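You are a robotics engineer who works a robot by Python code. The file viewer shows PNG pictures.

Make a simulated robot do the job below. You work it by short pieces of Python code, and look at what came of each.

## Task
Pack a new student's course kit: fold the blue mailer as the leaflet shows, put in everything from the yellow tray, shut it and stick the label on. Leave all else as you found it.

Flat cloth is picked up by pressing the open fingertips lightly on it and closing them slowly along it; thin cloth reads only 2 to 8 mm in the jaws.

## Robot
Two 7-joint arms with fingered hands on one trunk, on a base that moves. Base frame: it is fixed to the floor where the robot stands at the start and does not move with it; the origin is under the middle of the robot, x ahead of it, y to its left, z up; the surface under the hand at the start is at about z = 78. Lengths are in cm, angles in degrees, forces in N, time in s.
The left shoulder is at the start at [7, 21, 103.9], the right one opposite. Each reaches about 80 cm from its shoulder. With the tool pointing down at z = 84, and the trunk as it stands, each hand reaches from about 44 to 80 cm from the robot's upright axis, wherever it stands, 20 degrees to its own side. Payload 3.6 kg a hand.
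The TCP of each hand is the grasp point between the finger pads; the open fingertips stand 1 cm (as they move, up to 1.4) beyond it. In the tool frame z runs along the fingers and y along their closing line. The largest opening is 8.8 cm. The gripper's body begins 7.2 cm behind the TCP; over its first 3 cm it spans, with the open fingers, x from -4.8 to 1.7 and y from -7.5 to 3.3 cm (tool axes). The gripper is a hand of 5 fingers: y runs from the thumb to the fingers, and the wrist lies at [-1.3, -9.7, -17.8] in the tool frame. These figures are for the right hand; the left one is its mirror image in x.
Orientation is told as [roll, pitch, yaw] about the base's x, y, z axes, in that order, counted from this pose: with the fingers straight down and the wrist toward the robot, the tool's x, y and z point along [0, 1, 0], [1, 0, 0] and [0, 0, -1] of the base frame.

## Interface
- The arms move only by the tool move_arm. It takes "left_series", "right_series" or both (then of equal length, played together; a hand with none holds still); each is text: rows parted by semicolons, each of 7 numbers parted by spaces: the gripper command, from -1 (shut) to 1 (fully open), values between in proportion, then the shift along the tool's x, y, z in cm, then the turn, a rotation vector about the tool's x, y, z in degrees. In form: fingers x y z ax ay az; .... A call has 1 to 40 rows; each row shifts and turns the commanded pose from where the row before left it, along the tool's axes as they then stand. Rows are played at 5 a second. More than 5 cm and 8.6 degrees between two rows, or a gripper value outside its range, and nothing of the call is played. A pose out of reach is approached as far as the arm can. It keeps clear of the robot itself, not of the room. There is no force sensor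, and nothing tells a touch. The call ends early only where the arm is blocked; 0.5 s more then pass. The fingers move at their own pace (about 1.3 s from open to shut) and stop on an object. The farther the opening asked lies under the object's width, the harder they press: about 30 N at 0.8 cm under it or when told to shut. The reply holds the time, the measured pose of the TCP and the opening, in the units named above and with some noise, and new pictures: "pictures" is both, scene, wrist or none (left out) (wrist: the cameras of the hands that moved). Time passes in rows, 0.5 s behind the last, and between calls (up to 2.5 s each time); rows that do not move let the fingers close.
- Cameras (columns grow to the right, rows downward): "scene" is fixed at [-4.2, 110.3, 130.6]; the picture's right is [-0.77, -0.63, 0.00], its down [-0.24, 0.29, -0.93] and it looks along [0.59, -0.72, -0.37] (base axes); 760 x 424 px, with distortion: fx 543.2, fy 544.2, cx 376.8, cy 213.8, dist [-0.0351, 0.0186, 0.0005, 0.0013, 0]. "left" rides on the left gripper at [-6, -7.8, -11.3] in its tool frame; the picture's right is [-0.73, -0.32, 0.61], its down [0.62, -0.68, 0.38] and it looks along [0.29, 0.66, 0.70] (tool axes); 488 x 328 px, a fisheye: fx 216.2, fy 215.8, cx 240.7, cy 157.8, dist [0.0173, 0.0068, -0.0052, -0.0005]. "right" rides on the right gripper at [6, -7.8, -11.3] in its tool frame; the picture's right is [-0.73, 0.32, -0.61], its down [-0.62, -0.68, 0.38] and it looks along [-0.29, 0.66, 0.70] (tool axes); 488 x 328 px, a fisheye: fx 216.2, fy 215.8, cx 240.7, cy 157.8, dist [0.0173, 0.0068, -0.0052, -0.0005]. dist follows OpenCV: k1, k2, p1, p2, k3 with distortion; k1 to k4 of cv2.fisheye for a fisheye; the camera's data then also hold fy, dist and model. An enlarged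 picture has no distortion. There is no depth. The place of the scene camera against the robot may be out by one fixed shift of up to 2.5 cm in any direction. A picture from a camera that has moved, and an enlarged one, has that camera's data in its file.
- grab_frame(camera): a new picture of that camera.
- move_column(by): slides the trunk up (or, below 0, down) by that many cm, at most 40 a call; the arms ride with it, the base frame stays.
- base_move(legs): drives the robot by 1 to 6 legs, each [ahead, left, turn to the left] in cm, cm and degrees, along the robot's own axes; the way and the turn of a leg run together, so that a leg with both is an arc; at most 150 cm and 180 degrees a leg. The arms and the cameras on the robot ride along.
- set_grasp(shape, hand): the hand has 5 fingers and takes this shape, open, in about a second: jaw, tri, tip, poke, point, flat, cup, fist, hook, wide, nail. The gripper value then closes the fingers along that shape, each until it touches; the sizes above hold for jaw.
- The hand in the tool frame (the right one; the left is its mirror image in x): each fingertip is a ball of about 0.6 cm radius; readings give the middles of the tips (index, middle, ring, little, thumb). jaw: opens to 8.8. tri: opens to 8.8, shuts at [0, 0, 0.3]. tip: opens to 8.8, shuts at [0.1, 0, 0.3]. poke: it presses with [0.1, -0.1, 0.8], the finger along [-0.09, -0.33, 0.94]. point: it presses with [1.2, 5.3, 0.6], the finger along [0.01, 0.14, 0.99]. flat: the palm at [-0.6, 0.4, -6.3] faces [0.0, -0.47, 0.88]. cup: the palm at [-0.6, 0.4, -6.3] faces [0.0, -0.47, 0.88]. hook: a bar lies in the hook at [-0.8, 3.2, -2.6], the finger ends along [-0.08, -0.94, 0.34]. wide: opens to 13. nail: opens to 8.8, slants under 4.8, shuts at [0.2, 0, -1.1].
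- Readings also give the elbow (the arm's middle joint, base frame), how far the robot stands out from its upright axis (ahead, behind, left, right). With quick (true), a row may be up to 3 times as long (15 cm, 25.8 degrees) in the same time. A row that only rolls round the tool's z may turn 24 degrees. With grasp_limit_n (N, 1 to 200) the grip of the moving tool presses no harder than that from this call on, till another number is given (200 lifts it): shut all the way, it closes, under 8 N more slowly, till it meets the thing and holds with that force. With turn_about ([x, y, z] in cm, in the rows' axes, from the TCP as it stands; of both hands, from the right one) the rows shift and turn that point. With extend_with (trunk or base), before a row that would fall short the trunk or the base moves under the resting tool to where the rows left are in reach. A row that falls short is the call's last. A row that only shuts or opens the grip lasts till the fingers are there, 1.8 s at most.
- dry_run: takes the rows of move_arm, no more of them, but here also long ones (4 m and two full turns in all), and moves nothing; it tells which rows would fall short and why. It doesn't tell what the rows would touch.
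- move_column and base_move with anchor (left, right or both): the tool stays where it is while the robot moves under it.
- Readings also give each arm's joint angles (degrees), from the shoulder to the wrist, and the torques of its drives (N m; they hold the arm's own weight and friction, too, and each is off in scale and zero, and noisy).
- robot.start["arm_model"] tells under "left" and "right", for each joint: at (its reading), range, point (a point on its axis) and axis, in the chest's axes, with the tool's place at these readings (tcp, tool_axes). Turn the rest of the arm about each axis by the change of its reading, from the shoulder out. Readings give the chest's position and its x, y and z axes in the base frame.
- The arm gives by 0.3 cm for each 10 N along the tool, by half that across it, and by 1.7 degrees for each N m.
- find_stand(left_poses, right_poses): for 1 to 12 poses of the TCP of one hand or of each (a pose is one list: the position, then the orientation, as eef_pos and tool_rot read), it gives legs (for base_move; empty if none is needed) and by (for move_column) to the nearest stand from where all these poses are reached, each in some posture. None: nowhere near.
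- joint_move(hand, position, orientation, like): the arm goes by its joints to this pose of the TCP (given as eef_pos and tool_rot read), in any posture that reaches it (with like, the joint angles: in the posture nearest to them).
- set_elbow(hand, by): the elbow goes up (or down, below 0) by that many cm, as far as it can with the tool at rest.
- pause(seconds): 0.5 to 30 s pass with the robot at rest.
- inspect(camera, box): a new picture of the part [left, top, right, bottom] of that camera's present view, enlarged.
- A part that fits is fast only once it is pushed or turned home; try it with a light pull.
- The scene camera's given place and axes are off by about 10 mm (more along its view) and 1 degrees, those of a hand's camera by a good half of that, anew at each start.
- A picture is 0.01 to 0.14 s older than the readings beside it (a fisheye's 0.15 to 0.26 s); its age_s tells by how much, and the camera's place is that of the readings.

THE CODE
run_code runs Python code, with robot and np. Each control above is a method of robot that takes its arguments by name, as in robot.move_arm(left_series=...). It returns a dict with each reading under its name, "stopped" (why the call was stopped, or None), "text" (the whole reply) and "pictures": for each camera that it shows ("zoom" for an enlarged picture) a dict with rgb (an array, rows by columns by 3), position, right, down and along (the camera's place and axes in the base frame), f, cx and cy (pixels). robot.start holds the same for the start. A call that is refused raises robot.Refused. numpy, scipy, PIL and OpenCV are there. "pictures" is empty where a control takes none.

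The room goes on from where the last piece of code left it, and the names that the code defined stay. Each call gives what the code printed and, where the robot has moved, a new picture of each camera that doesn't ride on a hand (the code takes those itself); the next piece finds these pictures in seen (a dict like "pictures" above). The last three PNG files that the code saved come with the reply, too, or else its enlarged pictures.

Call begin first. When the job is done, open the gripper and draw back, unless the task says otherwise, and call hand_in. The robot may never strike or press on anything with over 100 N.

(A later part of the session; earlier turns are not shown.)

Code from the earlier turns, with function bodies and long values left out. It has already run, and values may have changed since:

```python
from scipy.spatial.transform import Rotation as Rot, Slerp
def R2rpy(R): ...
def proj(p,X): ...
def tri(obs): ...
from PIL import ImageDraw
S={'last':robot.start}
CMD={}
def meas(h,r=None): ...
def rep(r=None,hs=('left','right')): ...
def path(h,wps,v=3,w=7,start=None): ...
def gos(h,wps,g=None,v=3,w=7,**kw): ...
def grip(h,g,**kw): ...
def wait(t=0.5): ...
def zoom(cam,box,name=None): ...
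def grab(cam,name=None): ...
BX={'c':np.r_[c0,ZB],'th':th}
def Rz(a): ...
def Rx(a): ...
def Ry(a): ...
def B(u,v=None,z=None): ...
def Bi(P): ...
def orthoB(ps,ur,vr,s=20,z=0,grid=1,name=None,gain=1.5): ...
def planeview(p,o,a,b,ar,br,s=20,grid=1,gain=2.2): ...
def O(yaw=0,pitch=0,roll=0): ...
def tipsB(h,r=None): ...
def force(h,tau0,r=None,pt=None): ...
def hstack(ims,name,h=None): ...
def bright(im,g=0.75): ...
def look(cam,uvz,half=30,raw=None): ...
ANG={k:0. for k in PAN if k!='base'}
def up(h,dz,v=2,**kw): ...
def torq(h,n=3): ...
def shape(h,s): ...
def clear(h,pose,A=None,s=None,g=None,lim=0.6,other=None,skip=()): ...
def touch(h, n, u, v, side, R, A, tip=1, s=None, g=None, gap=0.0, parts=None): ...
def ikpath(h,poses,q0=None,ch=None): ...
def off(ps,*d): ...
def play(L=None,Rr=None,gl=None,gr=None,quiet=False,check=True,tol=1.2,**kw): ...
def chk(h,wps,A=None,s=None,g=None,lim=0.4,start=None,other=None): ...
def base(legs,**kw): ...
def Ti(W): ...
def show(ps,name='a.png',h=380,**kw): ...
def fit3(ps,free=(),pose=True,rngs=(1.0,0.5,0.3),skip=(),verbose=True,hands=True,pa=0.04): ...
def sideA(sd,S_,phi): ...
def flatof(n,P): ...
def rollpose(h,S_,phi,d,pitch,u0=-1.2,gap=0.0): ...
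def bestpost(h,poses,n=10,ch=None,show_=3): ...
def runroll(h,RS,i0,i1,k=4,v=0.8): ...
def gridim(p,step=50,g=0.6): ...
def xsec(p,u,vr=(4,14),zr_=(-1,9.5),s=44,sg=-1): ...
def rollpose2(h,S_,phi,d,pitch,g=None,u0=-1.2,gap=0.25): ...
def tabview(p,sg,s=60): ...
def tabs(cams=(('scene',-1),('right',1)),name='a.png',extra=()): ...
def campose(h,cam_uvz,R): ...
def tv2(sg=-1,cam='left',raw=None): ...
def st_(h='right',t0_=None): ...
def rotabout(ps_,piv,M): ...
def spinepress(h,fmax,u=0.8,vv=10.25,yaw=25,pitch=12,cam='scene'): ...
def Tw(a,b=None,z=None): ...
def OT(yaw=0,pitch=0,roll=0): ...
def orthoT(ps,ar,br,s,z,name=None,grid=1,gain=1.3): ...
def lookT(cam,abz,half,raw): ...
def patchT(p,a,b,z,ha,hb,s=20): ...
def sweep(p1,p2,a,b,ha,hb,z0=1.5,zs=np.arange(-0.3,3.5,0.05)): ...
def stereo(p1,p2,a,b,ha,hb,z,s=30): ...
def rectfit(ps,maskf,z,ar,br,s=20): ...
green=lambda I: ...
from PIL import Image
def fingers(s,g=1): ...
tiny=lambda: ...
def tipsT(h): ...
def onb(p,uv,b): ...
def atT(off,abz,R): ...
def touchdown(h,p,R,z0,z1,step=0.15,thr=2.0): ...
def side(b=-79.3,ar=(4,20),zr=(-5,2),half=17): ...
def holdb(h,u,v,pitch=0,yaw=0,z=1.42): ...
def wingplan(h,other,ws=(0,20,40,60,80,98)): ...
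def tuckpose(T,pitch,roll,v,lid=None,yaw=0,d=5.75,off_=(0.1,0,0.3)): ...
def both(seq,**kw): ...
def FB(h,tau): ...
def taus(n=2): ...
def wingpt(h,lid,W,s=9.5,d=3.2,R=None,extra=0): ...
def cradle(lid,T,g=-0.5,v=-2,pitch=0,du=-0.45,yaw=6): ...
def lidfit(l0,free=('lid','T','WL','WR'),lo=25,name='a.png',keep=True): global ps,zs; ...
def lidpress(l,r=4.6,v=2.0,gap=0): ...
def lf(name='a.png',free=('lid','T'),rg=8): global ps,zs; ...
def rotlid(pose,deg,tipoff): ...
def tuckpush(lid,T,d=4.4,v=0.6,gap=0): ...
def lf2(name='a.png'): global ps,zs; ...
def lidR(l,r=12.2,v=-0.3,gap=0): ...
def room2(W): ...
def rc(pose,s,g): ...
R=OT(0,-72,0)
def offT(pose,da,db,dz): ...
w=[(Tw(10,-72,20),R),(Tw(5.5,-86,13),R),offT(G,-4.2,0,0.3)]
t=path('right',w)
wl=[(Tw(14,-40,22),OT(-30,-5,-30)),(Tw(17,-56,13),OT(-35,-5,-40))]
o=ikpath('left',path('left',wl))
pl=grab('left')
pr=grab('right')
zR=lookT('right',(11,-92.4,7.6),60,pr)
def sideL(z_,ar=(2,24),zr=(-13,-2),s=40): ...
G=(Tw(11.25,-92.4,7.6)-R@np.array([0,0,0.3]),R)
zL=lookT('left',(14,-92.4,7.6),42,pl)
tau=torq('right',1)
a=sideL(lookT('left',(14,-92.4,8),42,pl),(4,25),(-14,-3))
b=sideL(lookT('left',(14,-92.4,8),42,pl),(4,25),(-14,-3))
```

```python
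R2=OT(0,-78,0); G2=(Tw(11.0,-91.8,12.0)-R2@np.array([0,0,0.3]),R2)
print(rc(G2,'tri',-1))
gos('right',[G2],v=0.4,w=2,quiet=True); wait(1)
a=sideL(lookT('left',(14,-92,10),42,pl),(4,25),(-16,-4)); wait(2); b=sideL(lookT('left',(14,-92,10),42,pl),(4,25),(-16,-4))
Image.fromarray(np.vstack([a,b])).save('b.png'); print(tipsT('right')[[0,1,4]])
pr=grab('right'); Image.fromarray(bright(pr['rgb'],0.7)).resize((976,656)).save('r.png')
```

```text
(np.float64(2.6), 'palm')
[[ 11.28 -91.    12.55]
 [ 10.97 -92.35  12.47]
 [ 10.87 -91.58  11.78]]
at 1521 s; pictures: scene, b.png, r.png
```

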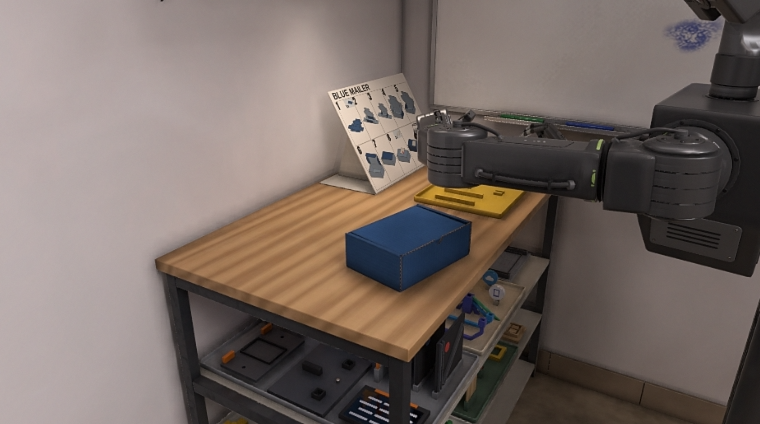

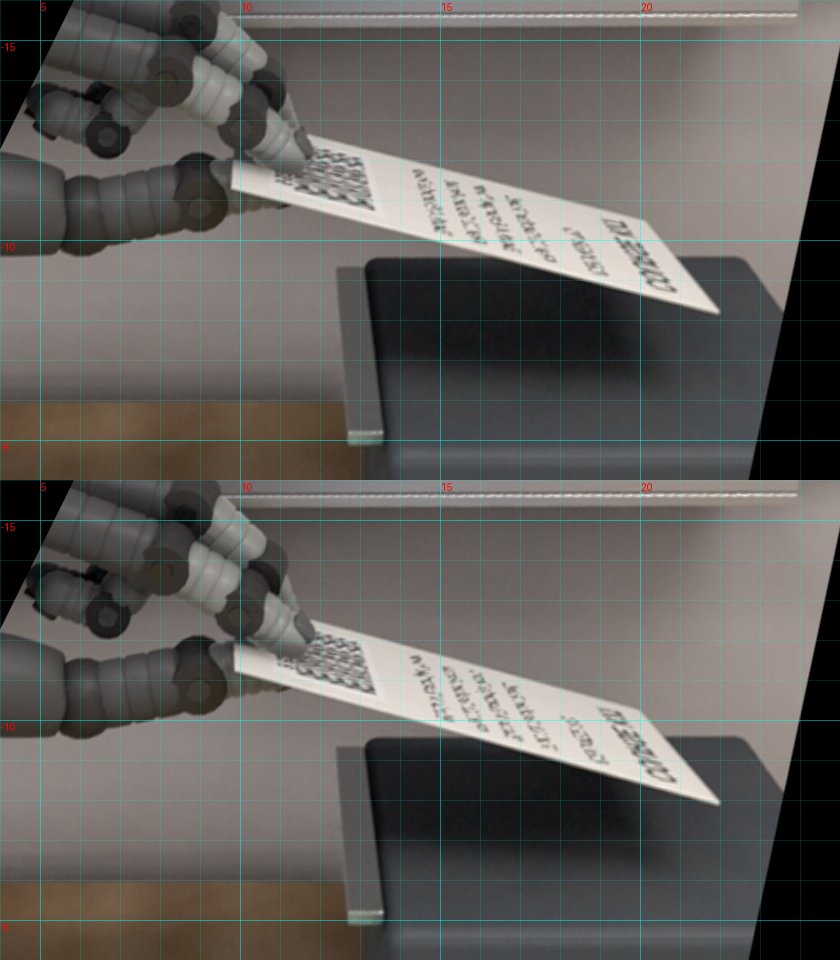

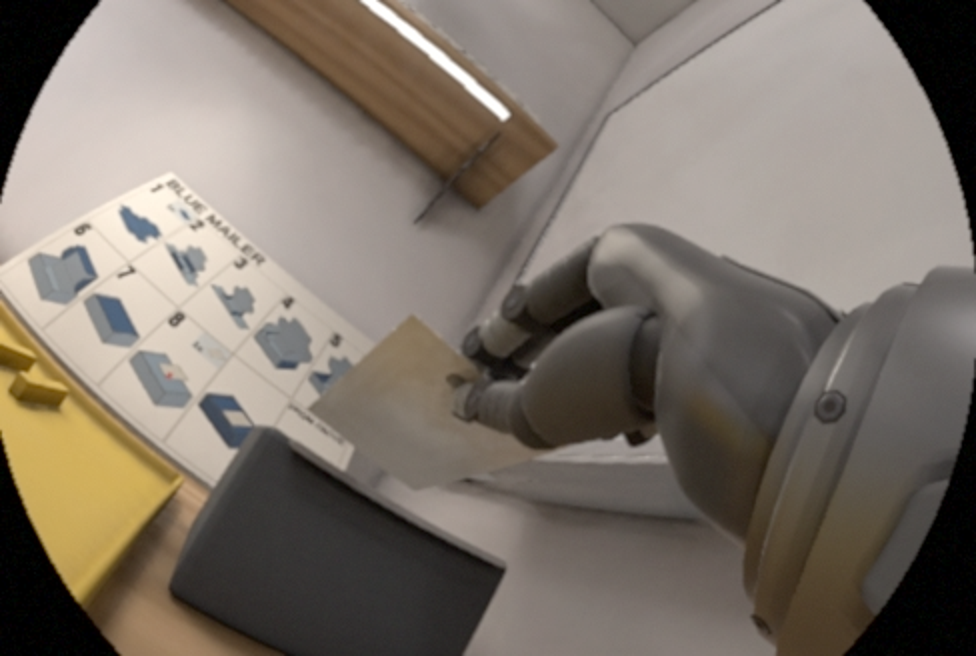

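```python
zq0=zoom('right',[140,140,290,260])
R3=OT(0,-82,0)
play(L=path('left',[(Tw(14,-40,22),OT(-30,-5,-30)),(Tw(14,-22,26),OT(-20,-5,-20))],v=3),Rr=path('right',[(Tw(10.5,-88,15),R3),(Tw(12,-72,18),R3)],v=1.5,w=3),quiet=True); wait(0.5)
zq1=zoom('right',[140,140,290,260])
x,y,hd=S['last']['robot x, y, heading']; d=Rz(-hd)[:2,:2]@(np.array([-4,32.])-[x,y]); print(d)
base([[float(d[0]),float(d[1]),float(-8-hd)]]); rep()
zq2=zoom('right',[140,140,290,260])
hstack([bright(z_['rgb'],0.7) for z_ in (zq0,zq1,zq2)],'b.png'); print(Bi(meas('right')[0]),Bi(meas('left')[0]))
```

```text
[-6.37 19.23]
base [-2.59, 32.45, -8.0] [-2.25, 32.24, 107.47] None
L [ 52.42  43.29 104.27] [-20.1  -5.  -20.1] w 0.0 err [0. 0. 0.] [0. 0. 0.] q [116  63 -99 110  94 -54  44]
R [50.52 -6.63 95.99] [ -1.3 -81.8   1.3] w 0.0 err [0. 0. 0.] [0. 0. 0.] q [ 19  67 -39 109  94  45 -36]
[ -2.22 -34.17  17.69] [-5.09 15.71 25.97]
at 1528 s; pictures: scene, b.png
```

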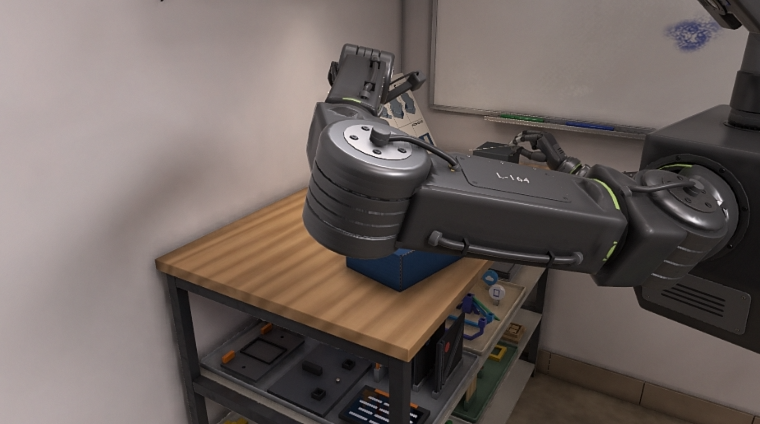

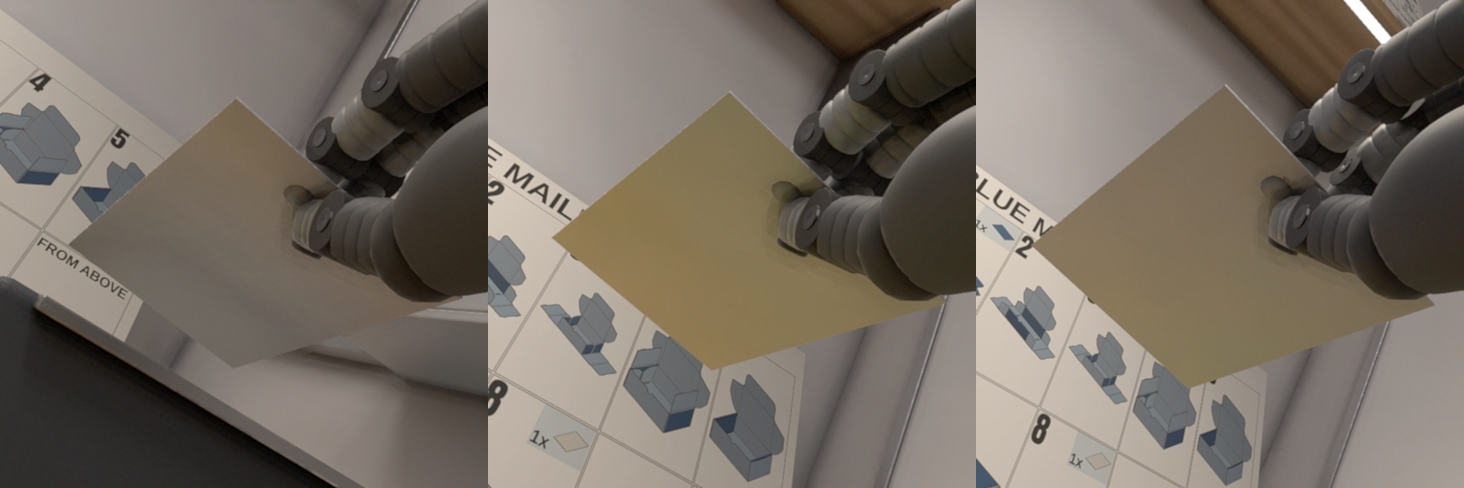

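```python
LW,LL=7.6,11.4
OBJ=np.array([[0,LW/2,0],[LL,LW/2,0],[LL,-LW/2,0],[0,-LW/2,0]])  # NL FL FR NR
from scipy.optimize import least_squares
def labelfit(obs,p0,R0_):
    def f(x):
        W=p0+x[:3]+OBJ@(Rot.from_rotvec(x[3:]).as_matrix()@R0_).T; r=[]
        for p,uv in obs:
            for i,c in enumerate(uv):
                if c is not None: r+=list(proj(p,W[i])[0]-np.array(c,float))
        return r
    s=least_squares(f,np.zeros(6)); return p0+s.x[:3],Rot.from_rotvec(s.x[3:]).as_matrix()@R0_,np.abs(s.fun).max()
P,R=meas('right'); hd_=R2rpy(R)[2]
lp,lR,e=labelfit([(zq2,[(251,85),(52,252),(214,388),(459,305)])],P-R[:,2]*0.6,Rz(hd_)@Ry(12))
print(e,(lp+OBJ@lR.T-P)@R); LT=(R.T@(lp-P),R.T@lR); print(Rot.from_matrix(lR).as_euler('ZYX',degrees=True),R2rpy(R))
def handfor(uvz_far,tilt,yaw=0):
    Rl=Rz(BX['th']+yaw)@Ry(tilt); pl_=B(uvz_far)-Rl@np.array([LL,0,0]); Rh=Rl@LT[1].T; return (pl_-Rh@LT[0],Rh)
H1=handfor([5.7,-2,10],15); print(Bi(H1[0]),R2rpy(H1[1]),BX['th'])
w=[off(H1,0,-14,2.5),H1]; o=ikpath('right',path('right',w)); print(max(e for e,_,_ in o),min(m for _,m,_ in o),o[-1][2].round())
tiny()
```

```text
2.5318547511717497 [[ 3.75  1.08 -0.88]
 [ 4.08 -0.55 10.4 ]
 [-3.43 -1.7  10.45]
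 [-3.76 -0.07 -0.83]]
[ 1.69 16.43  8.86] [ -1.3 -81.8   1.3]
[-4.52 -2.08 12.35] [-52.71 -79.04  47.33] -5.478824091029923
4.32679796781348e-14 27.135235423407806 [ 16.  12. -50. 104.  82.  44. -90.]
at 1528 s; pictures: t.png
```

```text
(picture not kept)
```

```python
play(L=path('left',[(B(1,19,15),O(-15,-5,-32))],v=2),Rr=path('right',w,v=2,w=3),quiet=True); wait(0.5); rep()
ANG['lid']=91.8; ANG['T']=88
pl=grab('left'); zl=look('left',(0,-1,9),62,pl); pr=grab('right'); zr=zoom('right',[130,135,290,275]); sc=grab('scene'); zs=look('scene',(0,0,7),42,sc)
fit3([pl,zl,zs],['lid'],rngs=(0.6,0.3),pa=0.1)
def labov(p,lp,lR,g=0.75):
    I=Image.fromarray(np.array(Image.fromarray(bright(p['rgb'],g)))); d=ImageDraw.Draw(I)
    for q in proj(p,lp+OBJ@lR.T): d.ellipse([q[0]-3,q[1]-3,q[0]+3,q[1]+3],outline=(255,0,0))
    return np.array(I)
P,R=meas('right'); lp,lR=P+R@LT[0],R@LT[1]
hstack([labov(zl,lp,lR),labov(zr,lp,lR)],'b.png'); show([pl,zs],'a.png',h=400)
print(proj(zl,lp+OBJ@lR.T).round(),proj(zr,lp+OBJ@lR.T).round())
```

```text
L [59.01 46.03 93.21] [-31.9  -5.2 -20.5] w 0.0 err [ 0.21  0.04 -0.09] [ 0.  -0.2 -0. ] q [  97   62 -101   93  112  -36   18]
R [51.28 25.44 90.68] [-52.4 -79.2  47.1] w 0.0 err [-0.01 -0.09  0.03] [ 0.2 -0.1  0.1] q [ 23  18 -59 105  90  53 -91]
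fit3 220 0.054 [55.89 27.01] -5.74 lid=92.2(89)
[[329. 276.]
 [ 51. 215.]
 [138. 159.]
 [423. 187.]] [[268.  77.]
 [ 91. 224.]
 [236. 350.]
 [458. 271.]]
at 1534 s; pictures: scene, b.png, a.png
```

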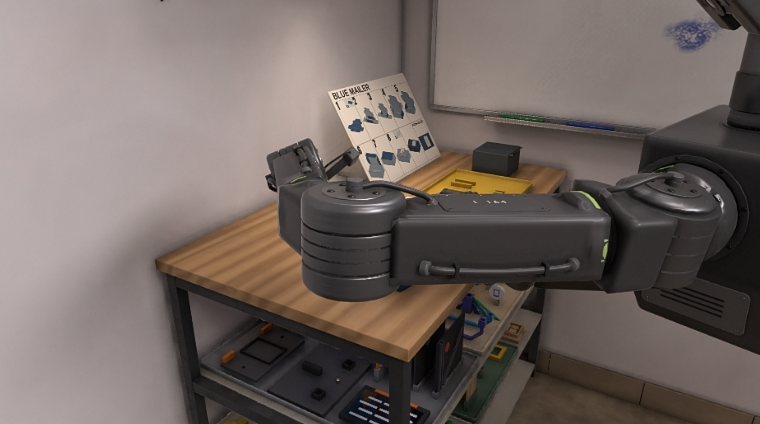

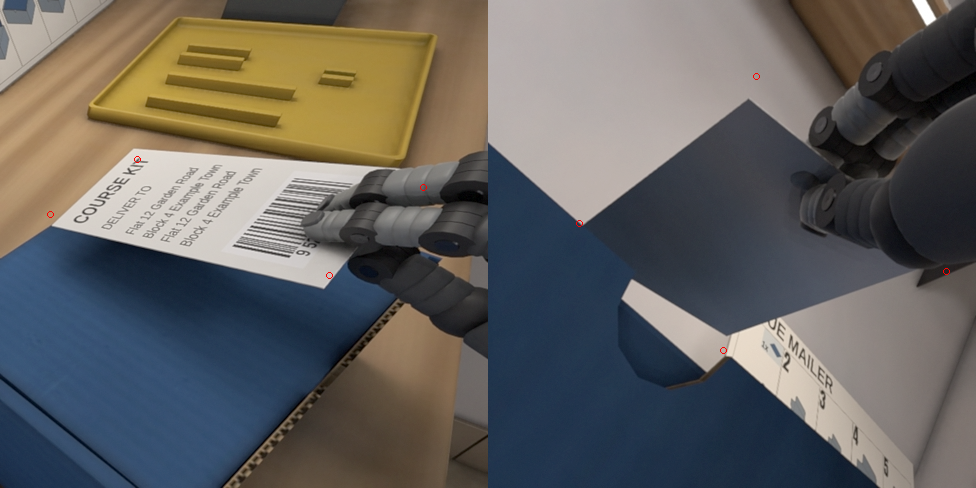

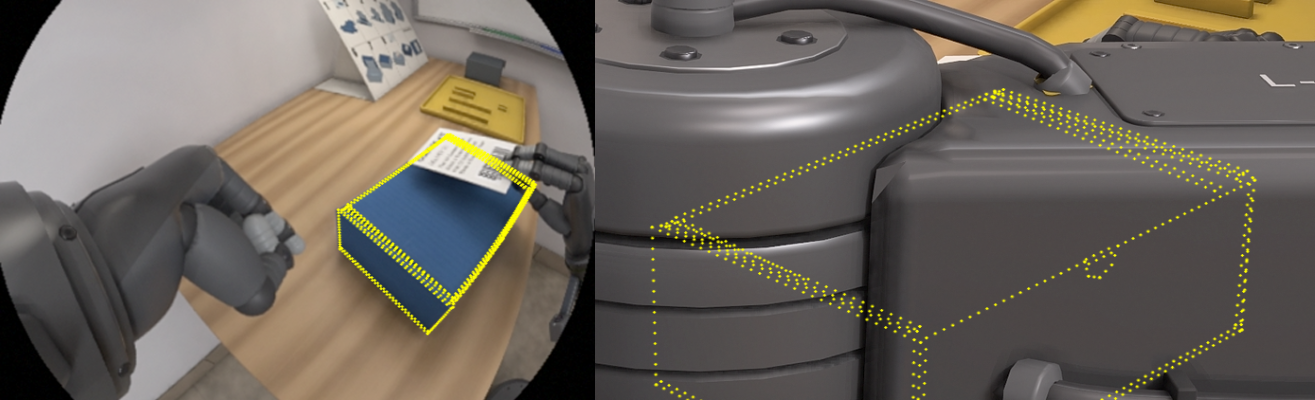

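```python
def refit(obs):
    global lp,lR,LT
    lp,lR,e=labelfit(obs,lp,lR); P,R=meas('right'); LT=(R.T@(lp-P),R.T@lR)
    print('err',round(e,1),'corners',Bi(lp+OBJ@lR.T).round(2).tolist(),'ypr',Rot.from_matrix(Rz(-BX['th'])@lR).as_euler('ZYX',degrees=True).round(1)); print('   in tool',((lp+OBJ@lR.T-P)@R).round(2).tolist())
l0=(lp.copy(),lR.copy())
refit([(zl,[(326,288),(52,227),(134,148),None])])
lp,lR=l0; refit([(zl,[(326,288),(52,227),(134,148),None]),(zr,[(261,99),None,(239,336),None])])
for k,(a,b) in {'NL':((326,288),(261,99)),'FR':((134,148),(239,336))}.items():
    X,res=tri([(zl,np.array([a],float)),(zr,np.array([b],float))]); print(k,Bi(X),res)
tiny()
```

```text
err 0.0 corners [[-5.34, 1.58, 12.28], [5.64, 1.81, 9.23], [6.19, -5.64, 10.66], [-4.79, -5.87, 13.71]] ypr [  1.2  15.5 -11.2]
   in tool [[3.59, 0.34, -0.9], [4.1, -1.38, 10.36], [-3.48, -1.03, 10.75], [-3.99, 0.69, -0.51]]
err 1.0 corners [[-5.34, 1.61, 12.3], [5.64, 1.85, 9.25], [6.18, -5.61, 10.61], [-4.8, -5.85, 13.67]] ypr [  1.3  15.6 -10.7]
   in tool [[3.62, 0.36, -0.9], [4.13, -1.36, 10.35], [-3.45, -1.08, 10.74], [-3.97, 0.65, -0.51]]
NL [-5.35  1.61 12.3 ] [0. 0.]
FR [ 6.21 -5.63 10.62] [0.04 0.04]
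at 1534 s; pictures: t.png
```

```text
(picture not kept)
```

```python
H2=handfor([5.7,-2,7.9],15.5); print(Bi(H2[0]),R2rpy(H2[1])); print(clear('right',H2,s='tri',g=-1,lim=1.5))
gos('right',[H2],v=0.6,w=2.5,quiet=True); wait(0.5)
zl=look('left',(0,-1,8),55,pl); zr=zoom('right',[130,135,290,275])
P,R=meas('right'); lp,lR=P+R@LT[0],R@LT[1]
hstack([labov(zl,lp,lR),labov(zr,lp,lR)],'b.png',h=976//2); print(proj(zl,lp+OBJ@lR.T).round(),proj(zr,lp+OBJ@lR.T).round())
Image.fromarray(bright(zl['rgb'],0.8)).resize((976,976),Image.BICUBIC).save('z.png')
```

```text
[-4.63 -1.84 10.36] [ 14.59 -82.88 -23.4 ]
F/thb1:0.9 F/thb2:0.6 T/thb2:1.5 lid/thb2:1.5 | other 20.0 idx3-idx3 | zmin -1.5 wrist
[[341. 304.]
 [ 41. 222.]
 [139. 157.]
 [450. 202.]] [[261. 105.]
 [ 77. 244.]
 [239. 338.]
 [456. 259.]]
at 1536 s; pictures: scene, b.png, z.png
```

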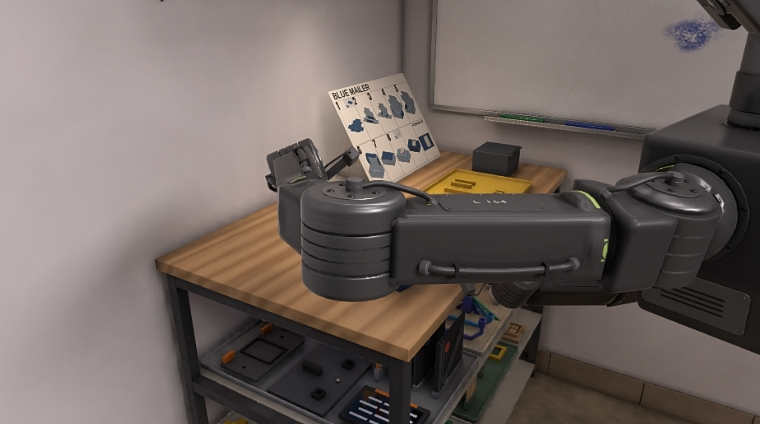

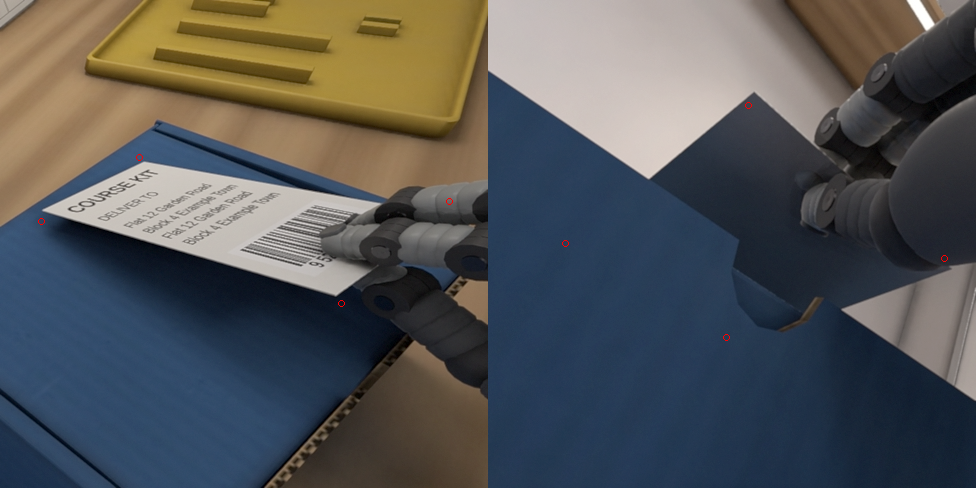

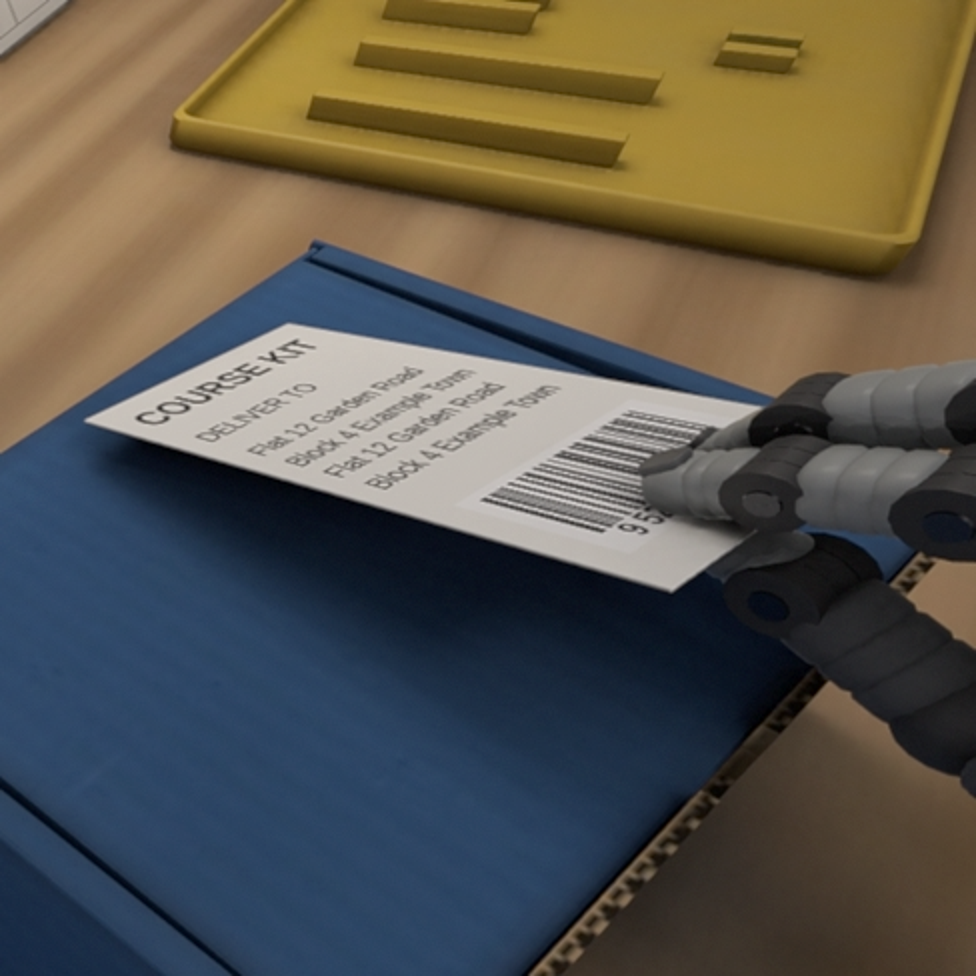

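```python
refit([(zl,[(336.5,295.5),(41.5,210),(144,161.5),None]),(zr,[(266,92),None,None,(462,269)])])
pl=grab('left'); zl2=look('left',(0,0,7),85,pl)
orthoB([zl2],(-10,10),(-13,13),32,7.25,name='o.png')
```

```text
err 4.2 corners [[-5.15, 1.66, 11.27], [5.85, 1.31, 8.31], [5.4, -6.24, 7.54], [-5.6, -5.89, 10.51]] ypr [-1.8 15.1  6. ]
   in tool [[3.69, 0.78, -0.79], [3.87, -0.86, 10.49], [-3.71, -1.38, 10.54], [-3.89, 0.25, -0.74]]
at 1536 s; pictures: o.png
```

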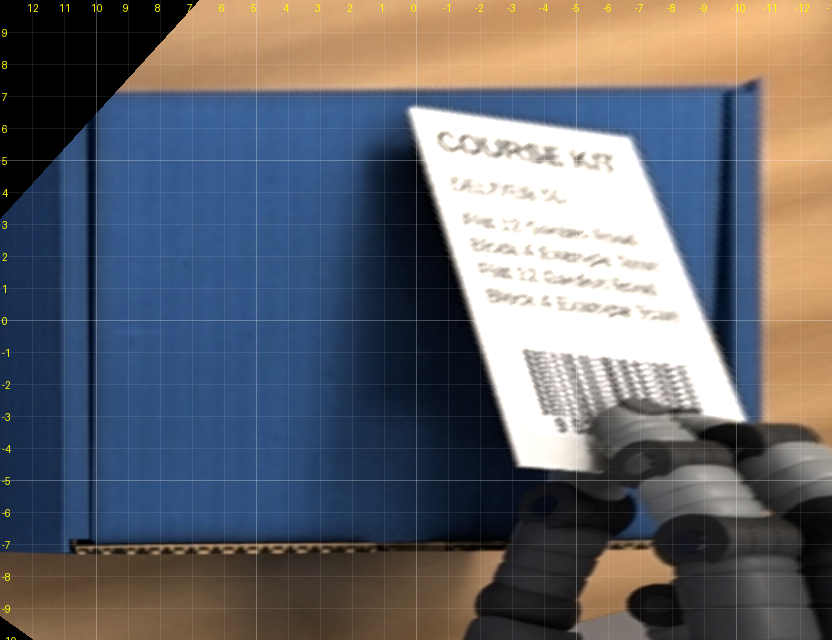

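```python
BX['c']=B(0.03,0.15,0); BX['th']+=0.6
def pinchpt(): P,R=CMD['right']; return P+R@np.array([0,0,0.3])
def adj(du=0,dv=0,dz=0,yaw=0,pitch=0,roll=0):
    c=pinchpt(); Bm=Rz(BX['th']); M=Bm@Rz(yaw)@Ry(pitch)@Rx(roll)@Bm.T; R=M@CMD['right'][1]
    return (c+Bm@np.array([du,dv,dz])-R@np.array([0,0,0.3]),R)
print(Bi(lp+OBJ@lR.T).round(2))
gos('right',[adj(0.0,0.25,0,yaw=2.5,roll=-2)],v=0.3,w=1.5,quiet=True)
gos('right',[adj(-0.05,0,-0.75,pitch=3)],v=0.2,w=1.5,quiet=True); wait(0.5)
zl=look('left',(0,-1,8),55,pl); zr=zoom('right',[130,135,290,275])
P,R=meas('right'); lp,lR=P+R@LT[0],R@LT[1]
hstack([labov(zl,lp,lR),labov(zr,lp,lR)],'b.png')
Image.fromarray(bright(zl['rgb'],0.8)).resize((976,976),Image.BICUBIC).save('z.png')
orthoB([look('left',(0,0,7),85,pl)],(-10,10),(-13,13),32,7.25,name='o.png'); print(tipsB('right')[[0,1,4]])
```

```text
[[-5.16  1.57 11.27]
 [ 5.84  1.1   8.31]
 [ 5.31 -6.45  7.54]
 [-5.69 -5.98 10.51]]
[[-4.38 -0.94 10.16]
 [-4.6  -2.04 10.06]
 [-4.65 -1.53  9.31]]
at 1539 s; pictures: scene, b.png, z.png, o.png
```

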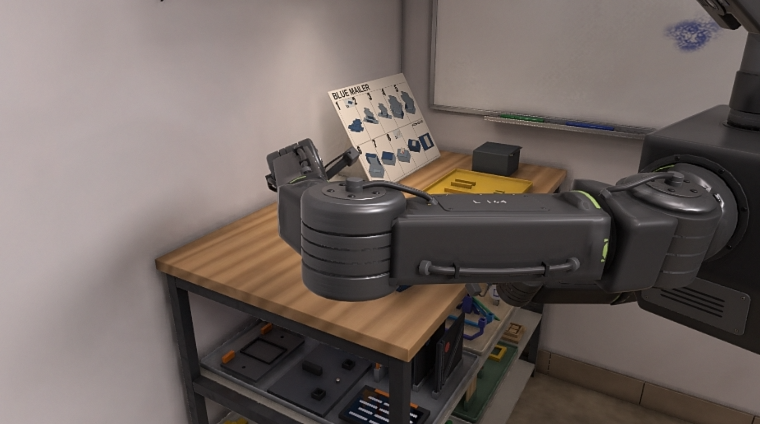

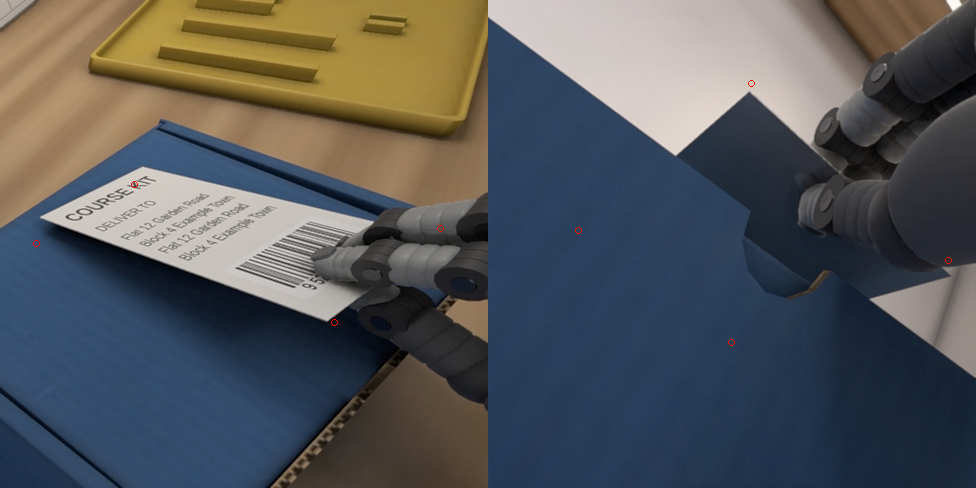

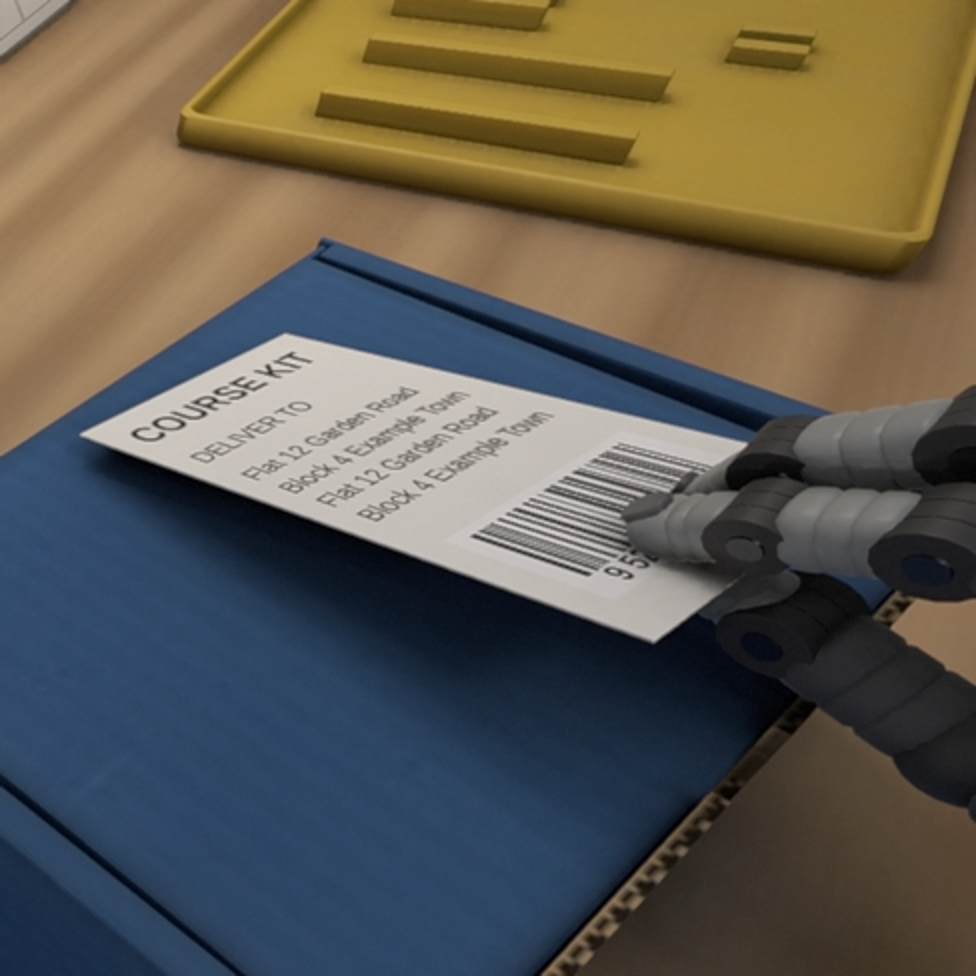

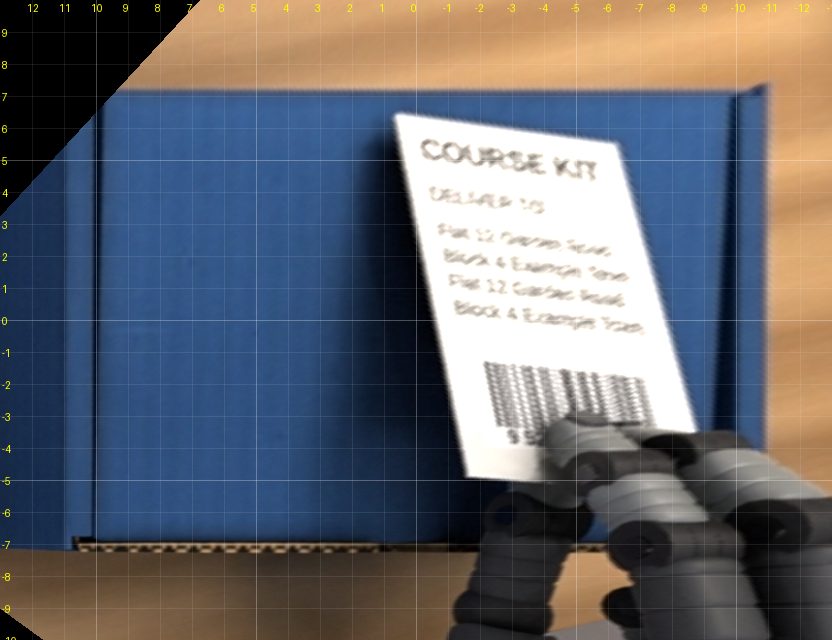

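```python
refit([(zl,[(327,321),(39.5,218),(143,166.5),None]),(zr,[(261,92),None,None,(462,275)])])
print(Bi(pinchpt()),R2rpy(Rz(-BX['th'])@CMD['right'][1]),Bi(CMD['right'][0]+CMD['right'][1][:,2])-Bi(CMD['right'][0]),Bi(CMD['right'][0]+CMD['right'][1][:,0])-Bi(CMD['right'][0]))
print(clear('right',CMD['right'],s='tri',g=-1,lim=1.5))
for dz,pi in ((-0.6,6),(-0.9,10),(-1.1,13)): print(dz,pi,clear('right',adj(0,0,dz,pitch=pi),s='tri',g=-1,lim=1.0))
tiny()
```

```text
err 0.7 corners [[-5.24, 2.03, 10.36], [5.9, 1.47, 8.0], [5.37, -6.08, 7.3], [-5.76, -5.52, 9.67]] ypr [-2.9 12.   5.4]
   in tool [[3.58, 0.65, -0.58], [3.26, 0.2, 10.8], [-4.3, -0.61, 10.56], [-3.98, -0.16, -0.83]]
[-4.44 -1.71  9.58] [ -1.61 -80.24   0.32] [ 0.99 -0.02 -0.17] [ 0.02  1.   -0.  ]
F/thb1:0.8 F/thb2:0.2 F/thb3:0.9 T/thb2:0.9 T/thb3:1.1 lid/thb2:0.9 lid/thb3:1.0 | other 19.9 idx2-idx3 | zmin -1.2 wrist
-0.6 6 F/thb1:0.9 F/thb2:-0.1 F/thb3:0.5 T/thb2:0.6 T/thb3:0.7 lid/thb2:0.6 lid/thb3:0.6 | other 19.9 idx2-idx3 | zmin 0.3 wrist
-0.9 10 F/thb1:1.0 F/thb2:-0.2 F/thb3:0.4 T/thb2:0.5 T/thb3:0.5 lid/thb2:0.4 lid/thb3:0.4 | other 20.0 idx2-idx3 | zmin 1.4 wrist
-1.1 13 F/thb2:-0.3 F/thb3:0.3 T/thb2:0.4 T/thb3:0.4 lid/thb2:0.3 lid/thb3:0.4 | other 20.0 idx2-idx3 | zmin 2.2 wrist
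at 1539 s; pictures: t.png
```

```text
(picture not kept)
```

```python
gos('right',[adj(-0.05,-0.33,-0.55,pitch=11)],v=0.2,w=2.5,quiet=True); wait(0.5); print(tipsB('right')[[0,1,4]])
o1=orthoB([look('left',(0,0,7),85,pl)],(-10,10),(-13,13),26,7.25)
RL2=O(-35,-5,-28)
def pinL(u,v,gap=0): return touch('left','lid',14.45+7.15-u,v,-1,RL2,ANG,tip=0,s='poke',g=1,gap=gap)
w=[off(pinL(5,-2.1),0,6,5),pinL(5,-2.1,1.2)]
chk('left',w,lim=1); o=ikpath('left',path('left',w)); print(min(m for _,m,_ in o))
gos('left',w,v=2,quiet=True); wait(0.5); print(tipsB('left')[0])
pl=grab('left'); zl=look('left',(0,-2,7.5),90,pl)
o2=orthoB([zl],(-10,10),(-13,13),26,7.25); hstack([o1,o2],'o.png'); Image.fromarray(bright(pl['rgb'],0.8)).resize((976,656)).save('l.png')
```

```text
[[-4.42 -1.37  9.59]
 [-4.52 -2.72  9.48]
 [-4.72 -1.89  8.82]]
chk left {} other (6.7, 'thb1', 'idx3') z (8.7, 'idx3')
28.54306001971856
[ 5.13 -2.08  8.89]
at 1544 s; pictures: scene, o.png, l.png
```

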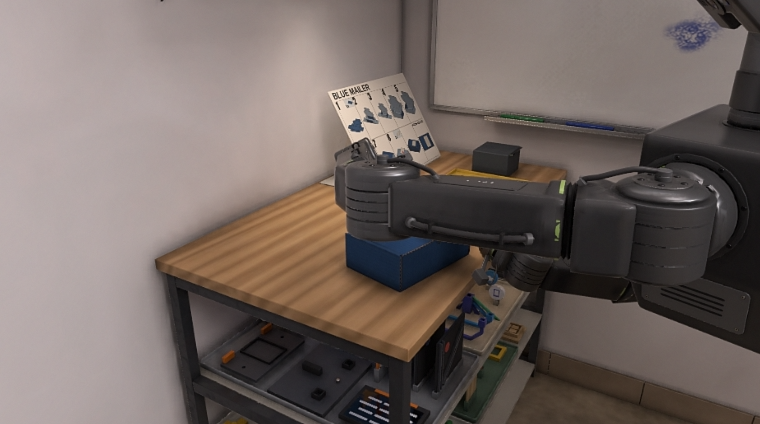

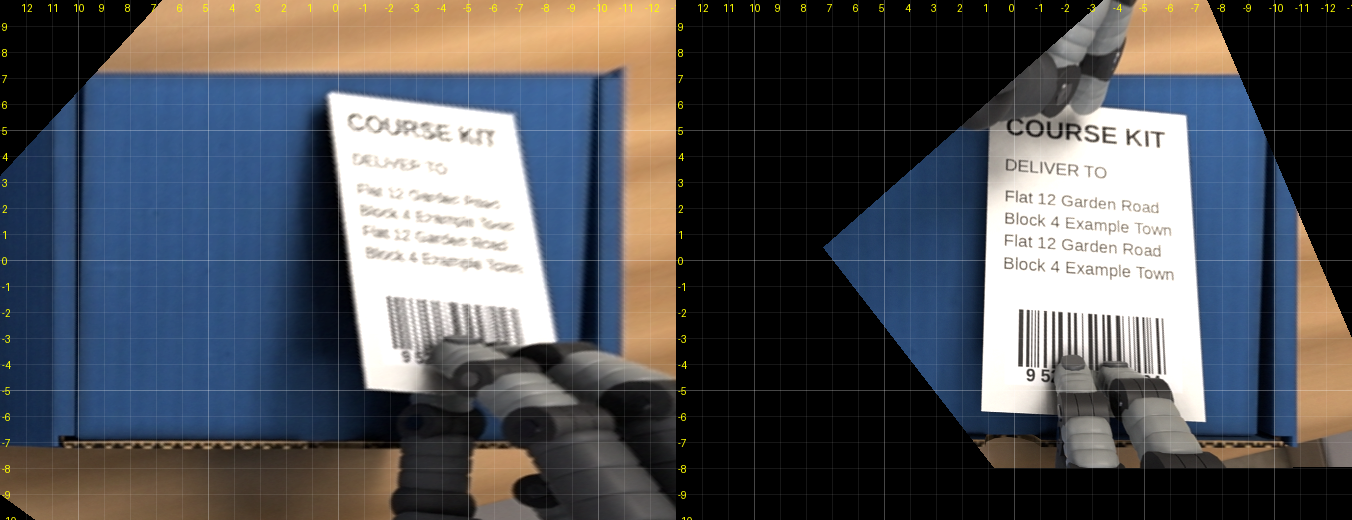

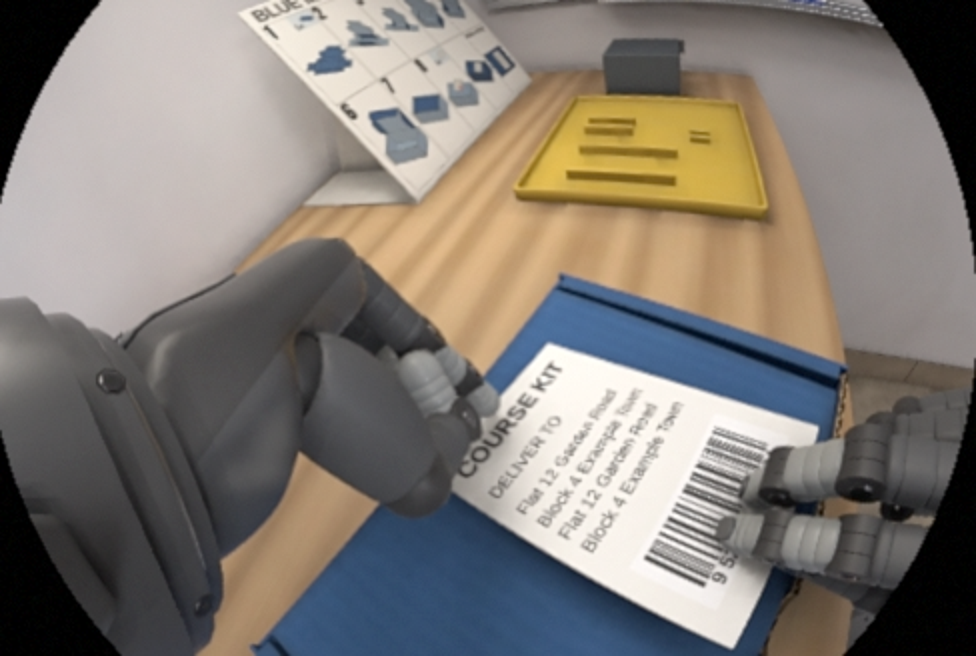

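```python
def ortho_px(p,u,v): return tuple(proj(p,B(u,v,7.25))[0])
refit([(zl,[ortho_px(zl,-5.8,1.25),None,ortho_px(zl,5.6,-6.63),ortho_px(zl,-6.2,-7.35)])])
c=Bi(lp+OBJ@lR.T); near=(c[0]+c[3])/2; far=(c[1]+c[2])/2; print(near,far)
dyaw=-np.degrees(np.arctan2(far[1]-near[1],far[0]-near[0])); dv=-2.0-near[1]; du=5.68-far[0]; print(du,dv,dyaw)
gos('right',[adj(np.clip(du,-.3,.3),np.clip(dv,-.7,.7),0,yaw=np.clip(dyaw*1.2,-5,5))],v=0.15,w=1,quiet=True); wait(0.5)
zl=look('left',(0,-2,7.5),90,pl); orthoB([zl],(-9,9),(-12,5),44,7.25,name='o.png')
```

```text
err 0.0 corners [[-5.21, 1.55, 9.44], [6.04, 0.97, 7.67], [5.58, -6.61, 7.28], [-5.66, -6.02, 9.05]] ypr [-3.   8.9  3. ]
   in tool [[3.6, -0.05, -0.47], [3.23, 2.25, 10.69], [-4.35, 1.74, 10.54], [-3.98, -0.56, -0.62]]
[-5.44 -2.24  9.25] [ 5.81 -2.82  7.48]
-0.13114269867989492 0.23575719256375027 2.9754174587838906
at 1546 s; pictures: scene, o.png
```

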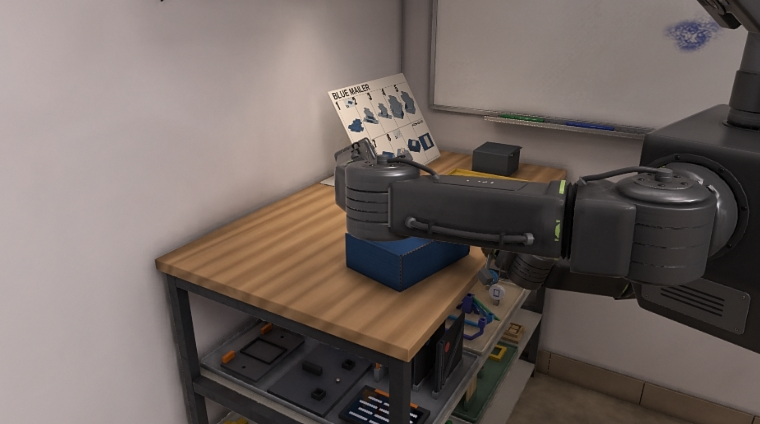

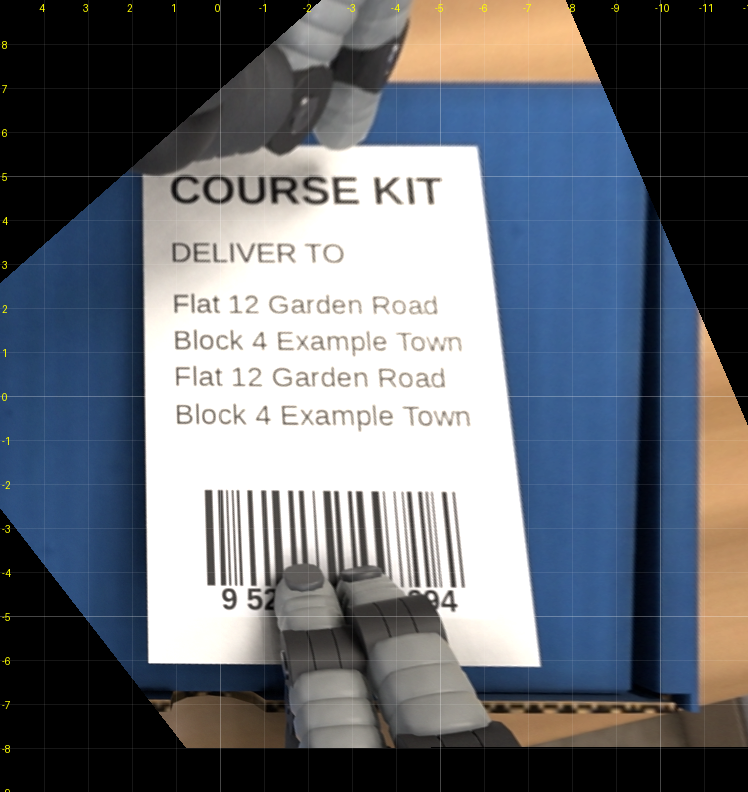

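```python
tau=torq('left',1)
for gp in (0.25,0.0,-0.2,-0.35):
    gos('left',[pinL(4.95,-2.1,gp)],v=0.3,quiet=True); wait(0.5); F=FB('left',tau); print(gp,F.round(1),tipsB('left')[0])
    if F[2]>4: break
o1=orthoB([look('left',(0,-2,7.5),90,pl)],(-9,9),(-12,5),30,7.25)
c=CMD['right']
play(Rr=[off(c,0,0,0.2),off(c,0,0,0.4),off(c,0,0,0.45),off(c,0,0,0.45)],gr=-0.74,quiet=True); wait(0.5); print(tipsB('right')[[0,1,4]])
gos('right',[off(CMD['right'],-1.8,0,0),off(CMD['right'],-4,0,0.3)],v=0.3,quiet=True); wait(0.5)
pl=grab('left'); o2=orthoB([look('left',(0,-2,7.5),90,pl)],(-9,9),(-12,5),30,7.1)
hstack([o1,o2],'o.png')
```

```text
0.25 [ 0.  -0.   0.1] [ 5.03 -2.2   7.97]
0.0 [0.  0.6 3. ] [ 5.24 -2.25  7.97]
-0.2 [ 0.2 -0.9  7.1] [ 5.29 -2.29  8.04]
[[-4.15 -1.16 10.67]
 [-4.23 -2.55 10.56]
 [-5.01 -1.89  8.41]]
at 1556 s; pictures: scene, o.png
```

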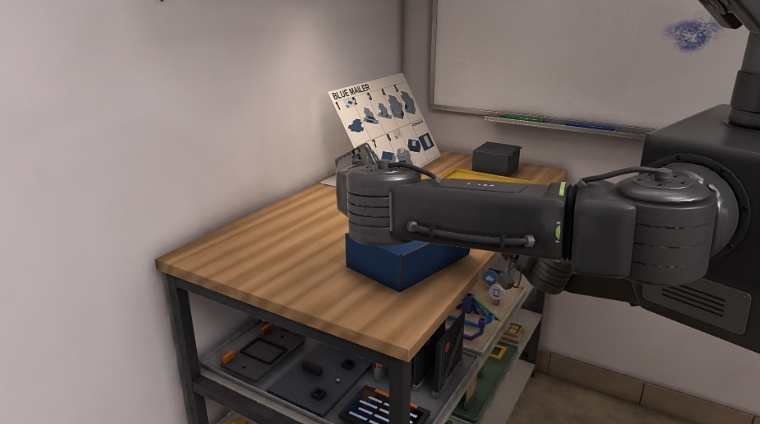

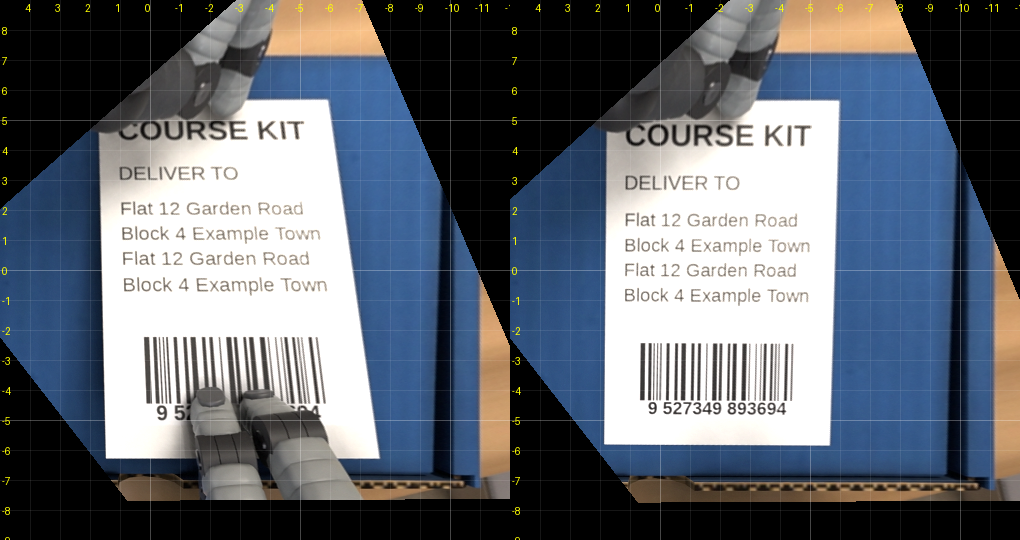

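```python
gos('right',[off(CMD['right'],-1,-3,5),(B(-6,-26,17),O(8,-70,0))],g=1,quiet=True,grasp_limit_n=200)
up('left',1.0,v=0.6)
def pressat(u,v,F0=6.0):
    gos('left',[pinL(u,v,0.9)],v=1.5,quiet=True); gos('left',[pinL(u,v,0.35)],v=0.6,quiet=True); tau=torq('left',1)
    for gp in (-0.1,-0.28,-0.42,-0.56,-0.7,-0.85):
        gos('left',[pinL(u,v,gp)],v=0.4,quiet=True); wait(0.5); F=FB('left',tau)
        if F[2]>F0: break
    print((u,v),gp,F.round(1),tipsB('left')[0]); wait(0.5)
    gos('left',[pinL(u,v,0.9)],v=0.8,quiet=True)
for u,v in ((2.0,-2.0),(0,-2.0),(-2.0,-2.0),(-4.7,-2.0)): pressat(u,v)
gos('left',[pinL(5,-2.1,2)],v=1.5,quiet=True); wait(0.5)
pl=grab('left'); orthoB([look('left',(0,-2,7.5),95,pl)],(-9,9),(-12,5),34,7.1,name='o.png')
```

```text
(2.0, -2.0) -0.28 [-1.6  0.1  8.7] [ 2.02 -2.12  7.8 ]
(0, -2.0) -0.1 [-0.5 -0.5  7.8] [ 0.21 -1.98  7.84]
(-2.0, -2.0) -0.1 [ 0.7 -0.9  6.3] [-1.81 -2.18  7.91]
(-4.7, -2.0) -0.1 [ 2.5 -1.7  7.3] [-4.49 -2.14  7.65]
at 1583 s; pictures: scene, o.png
```

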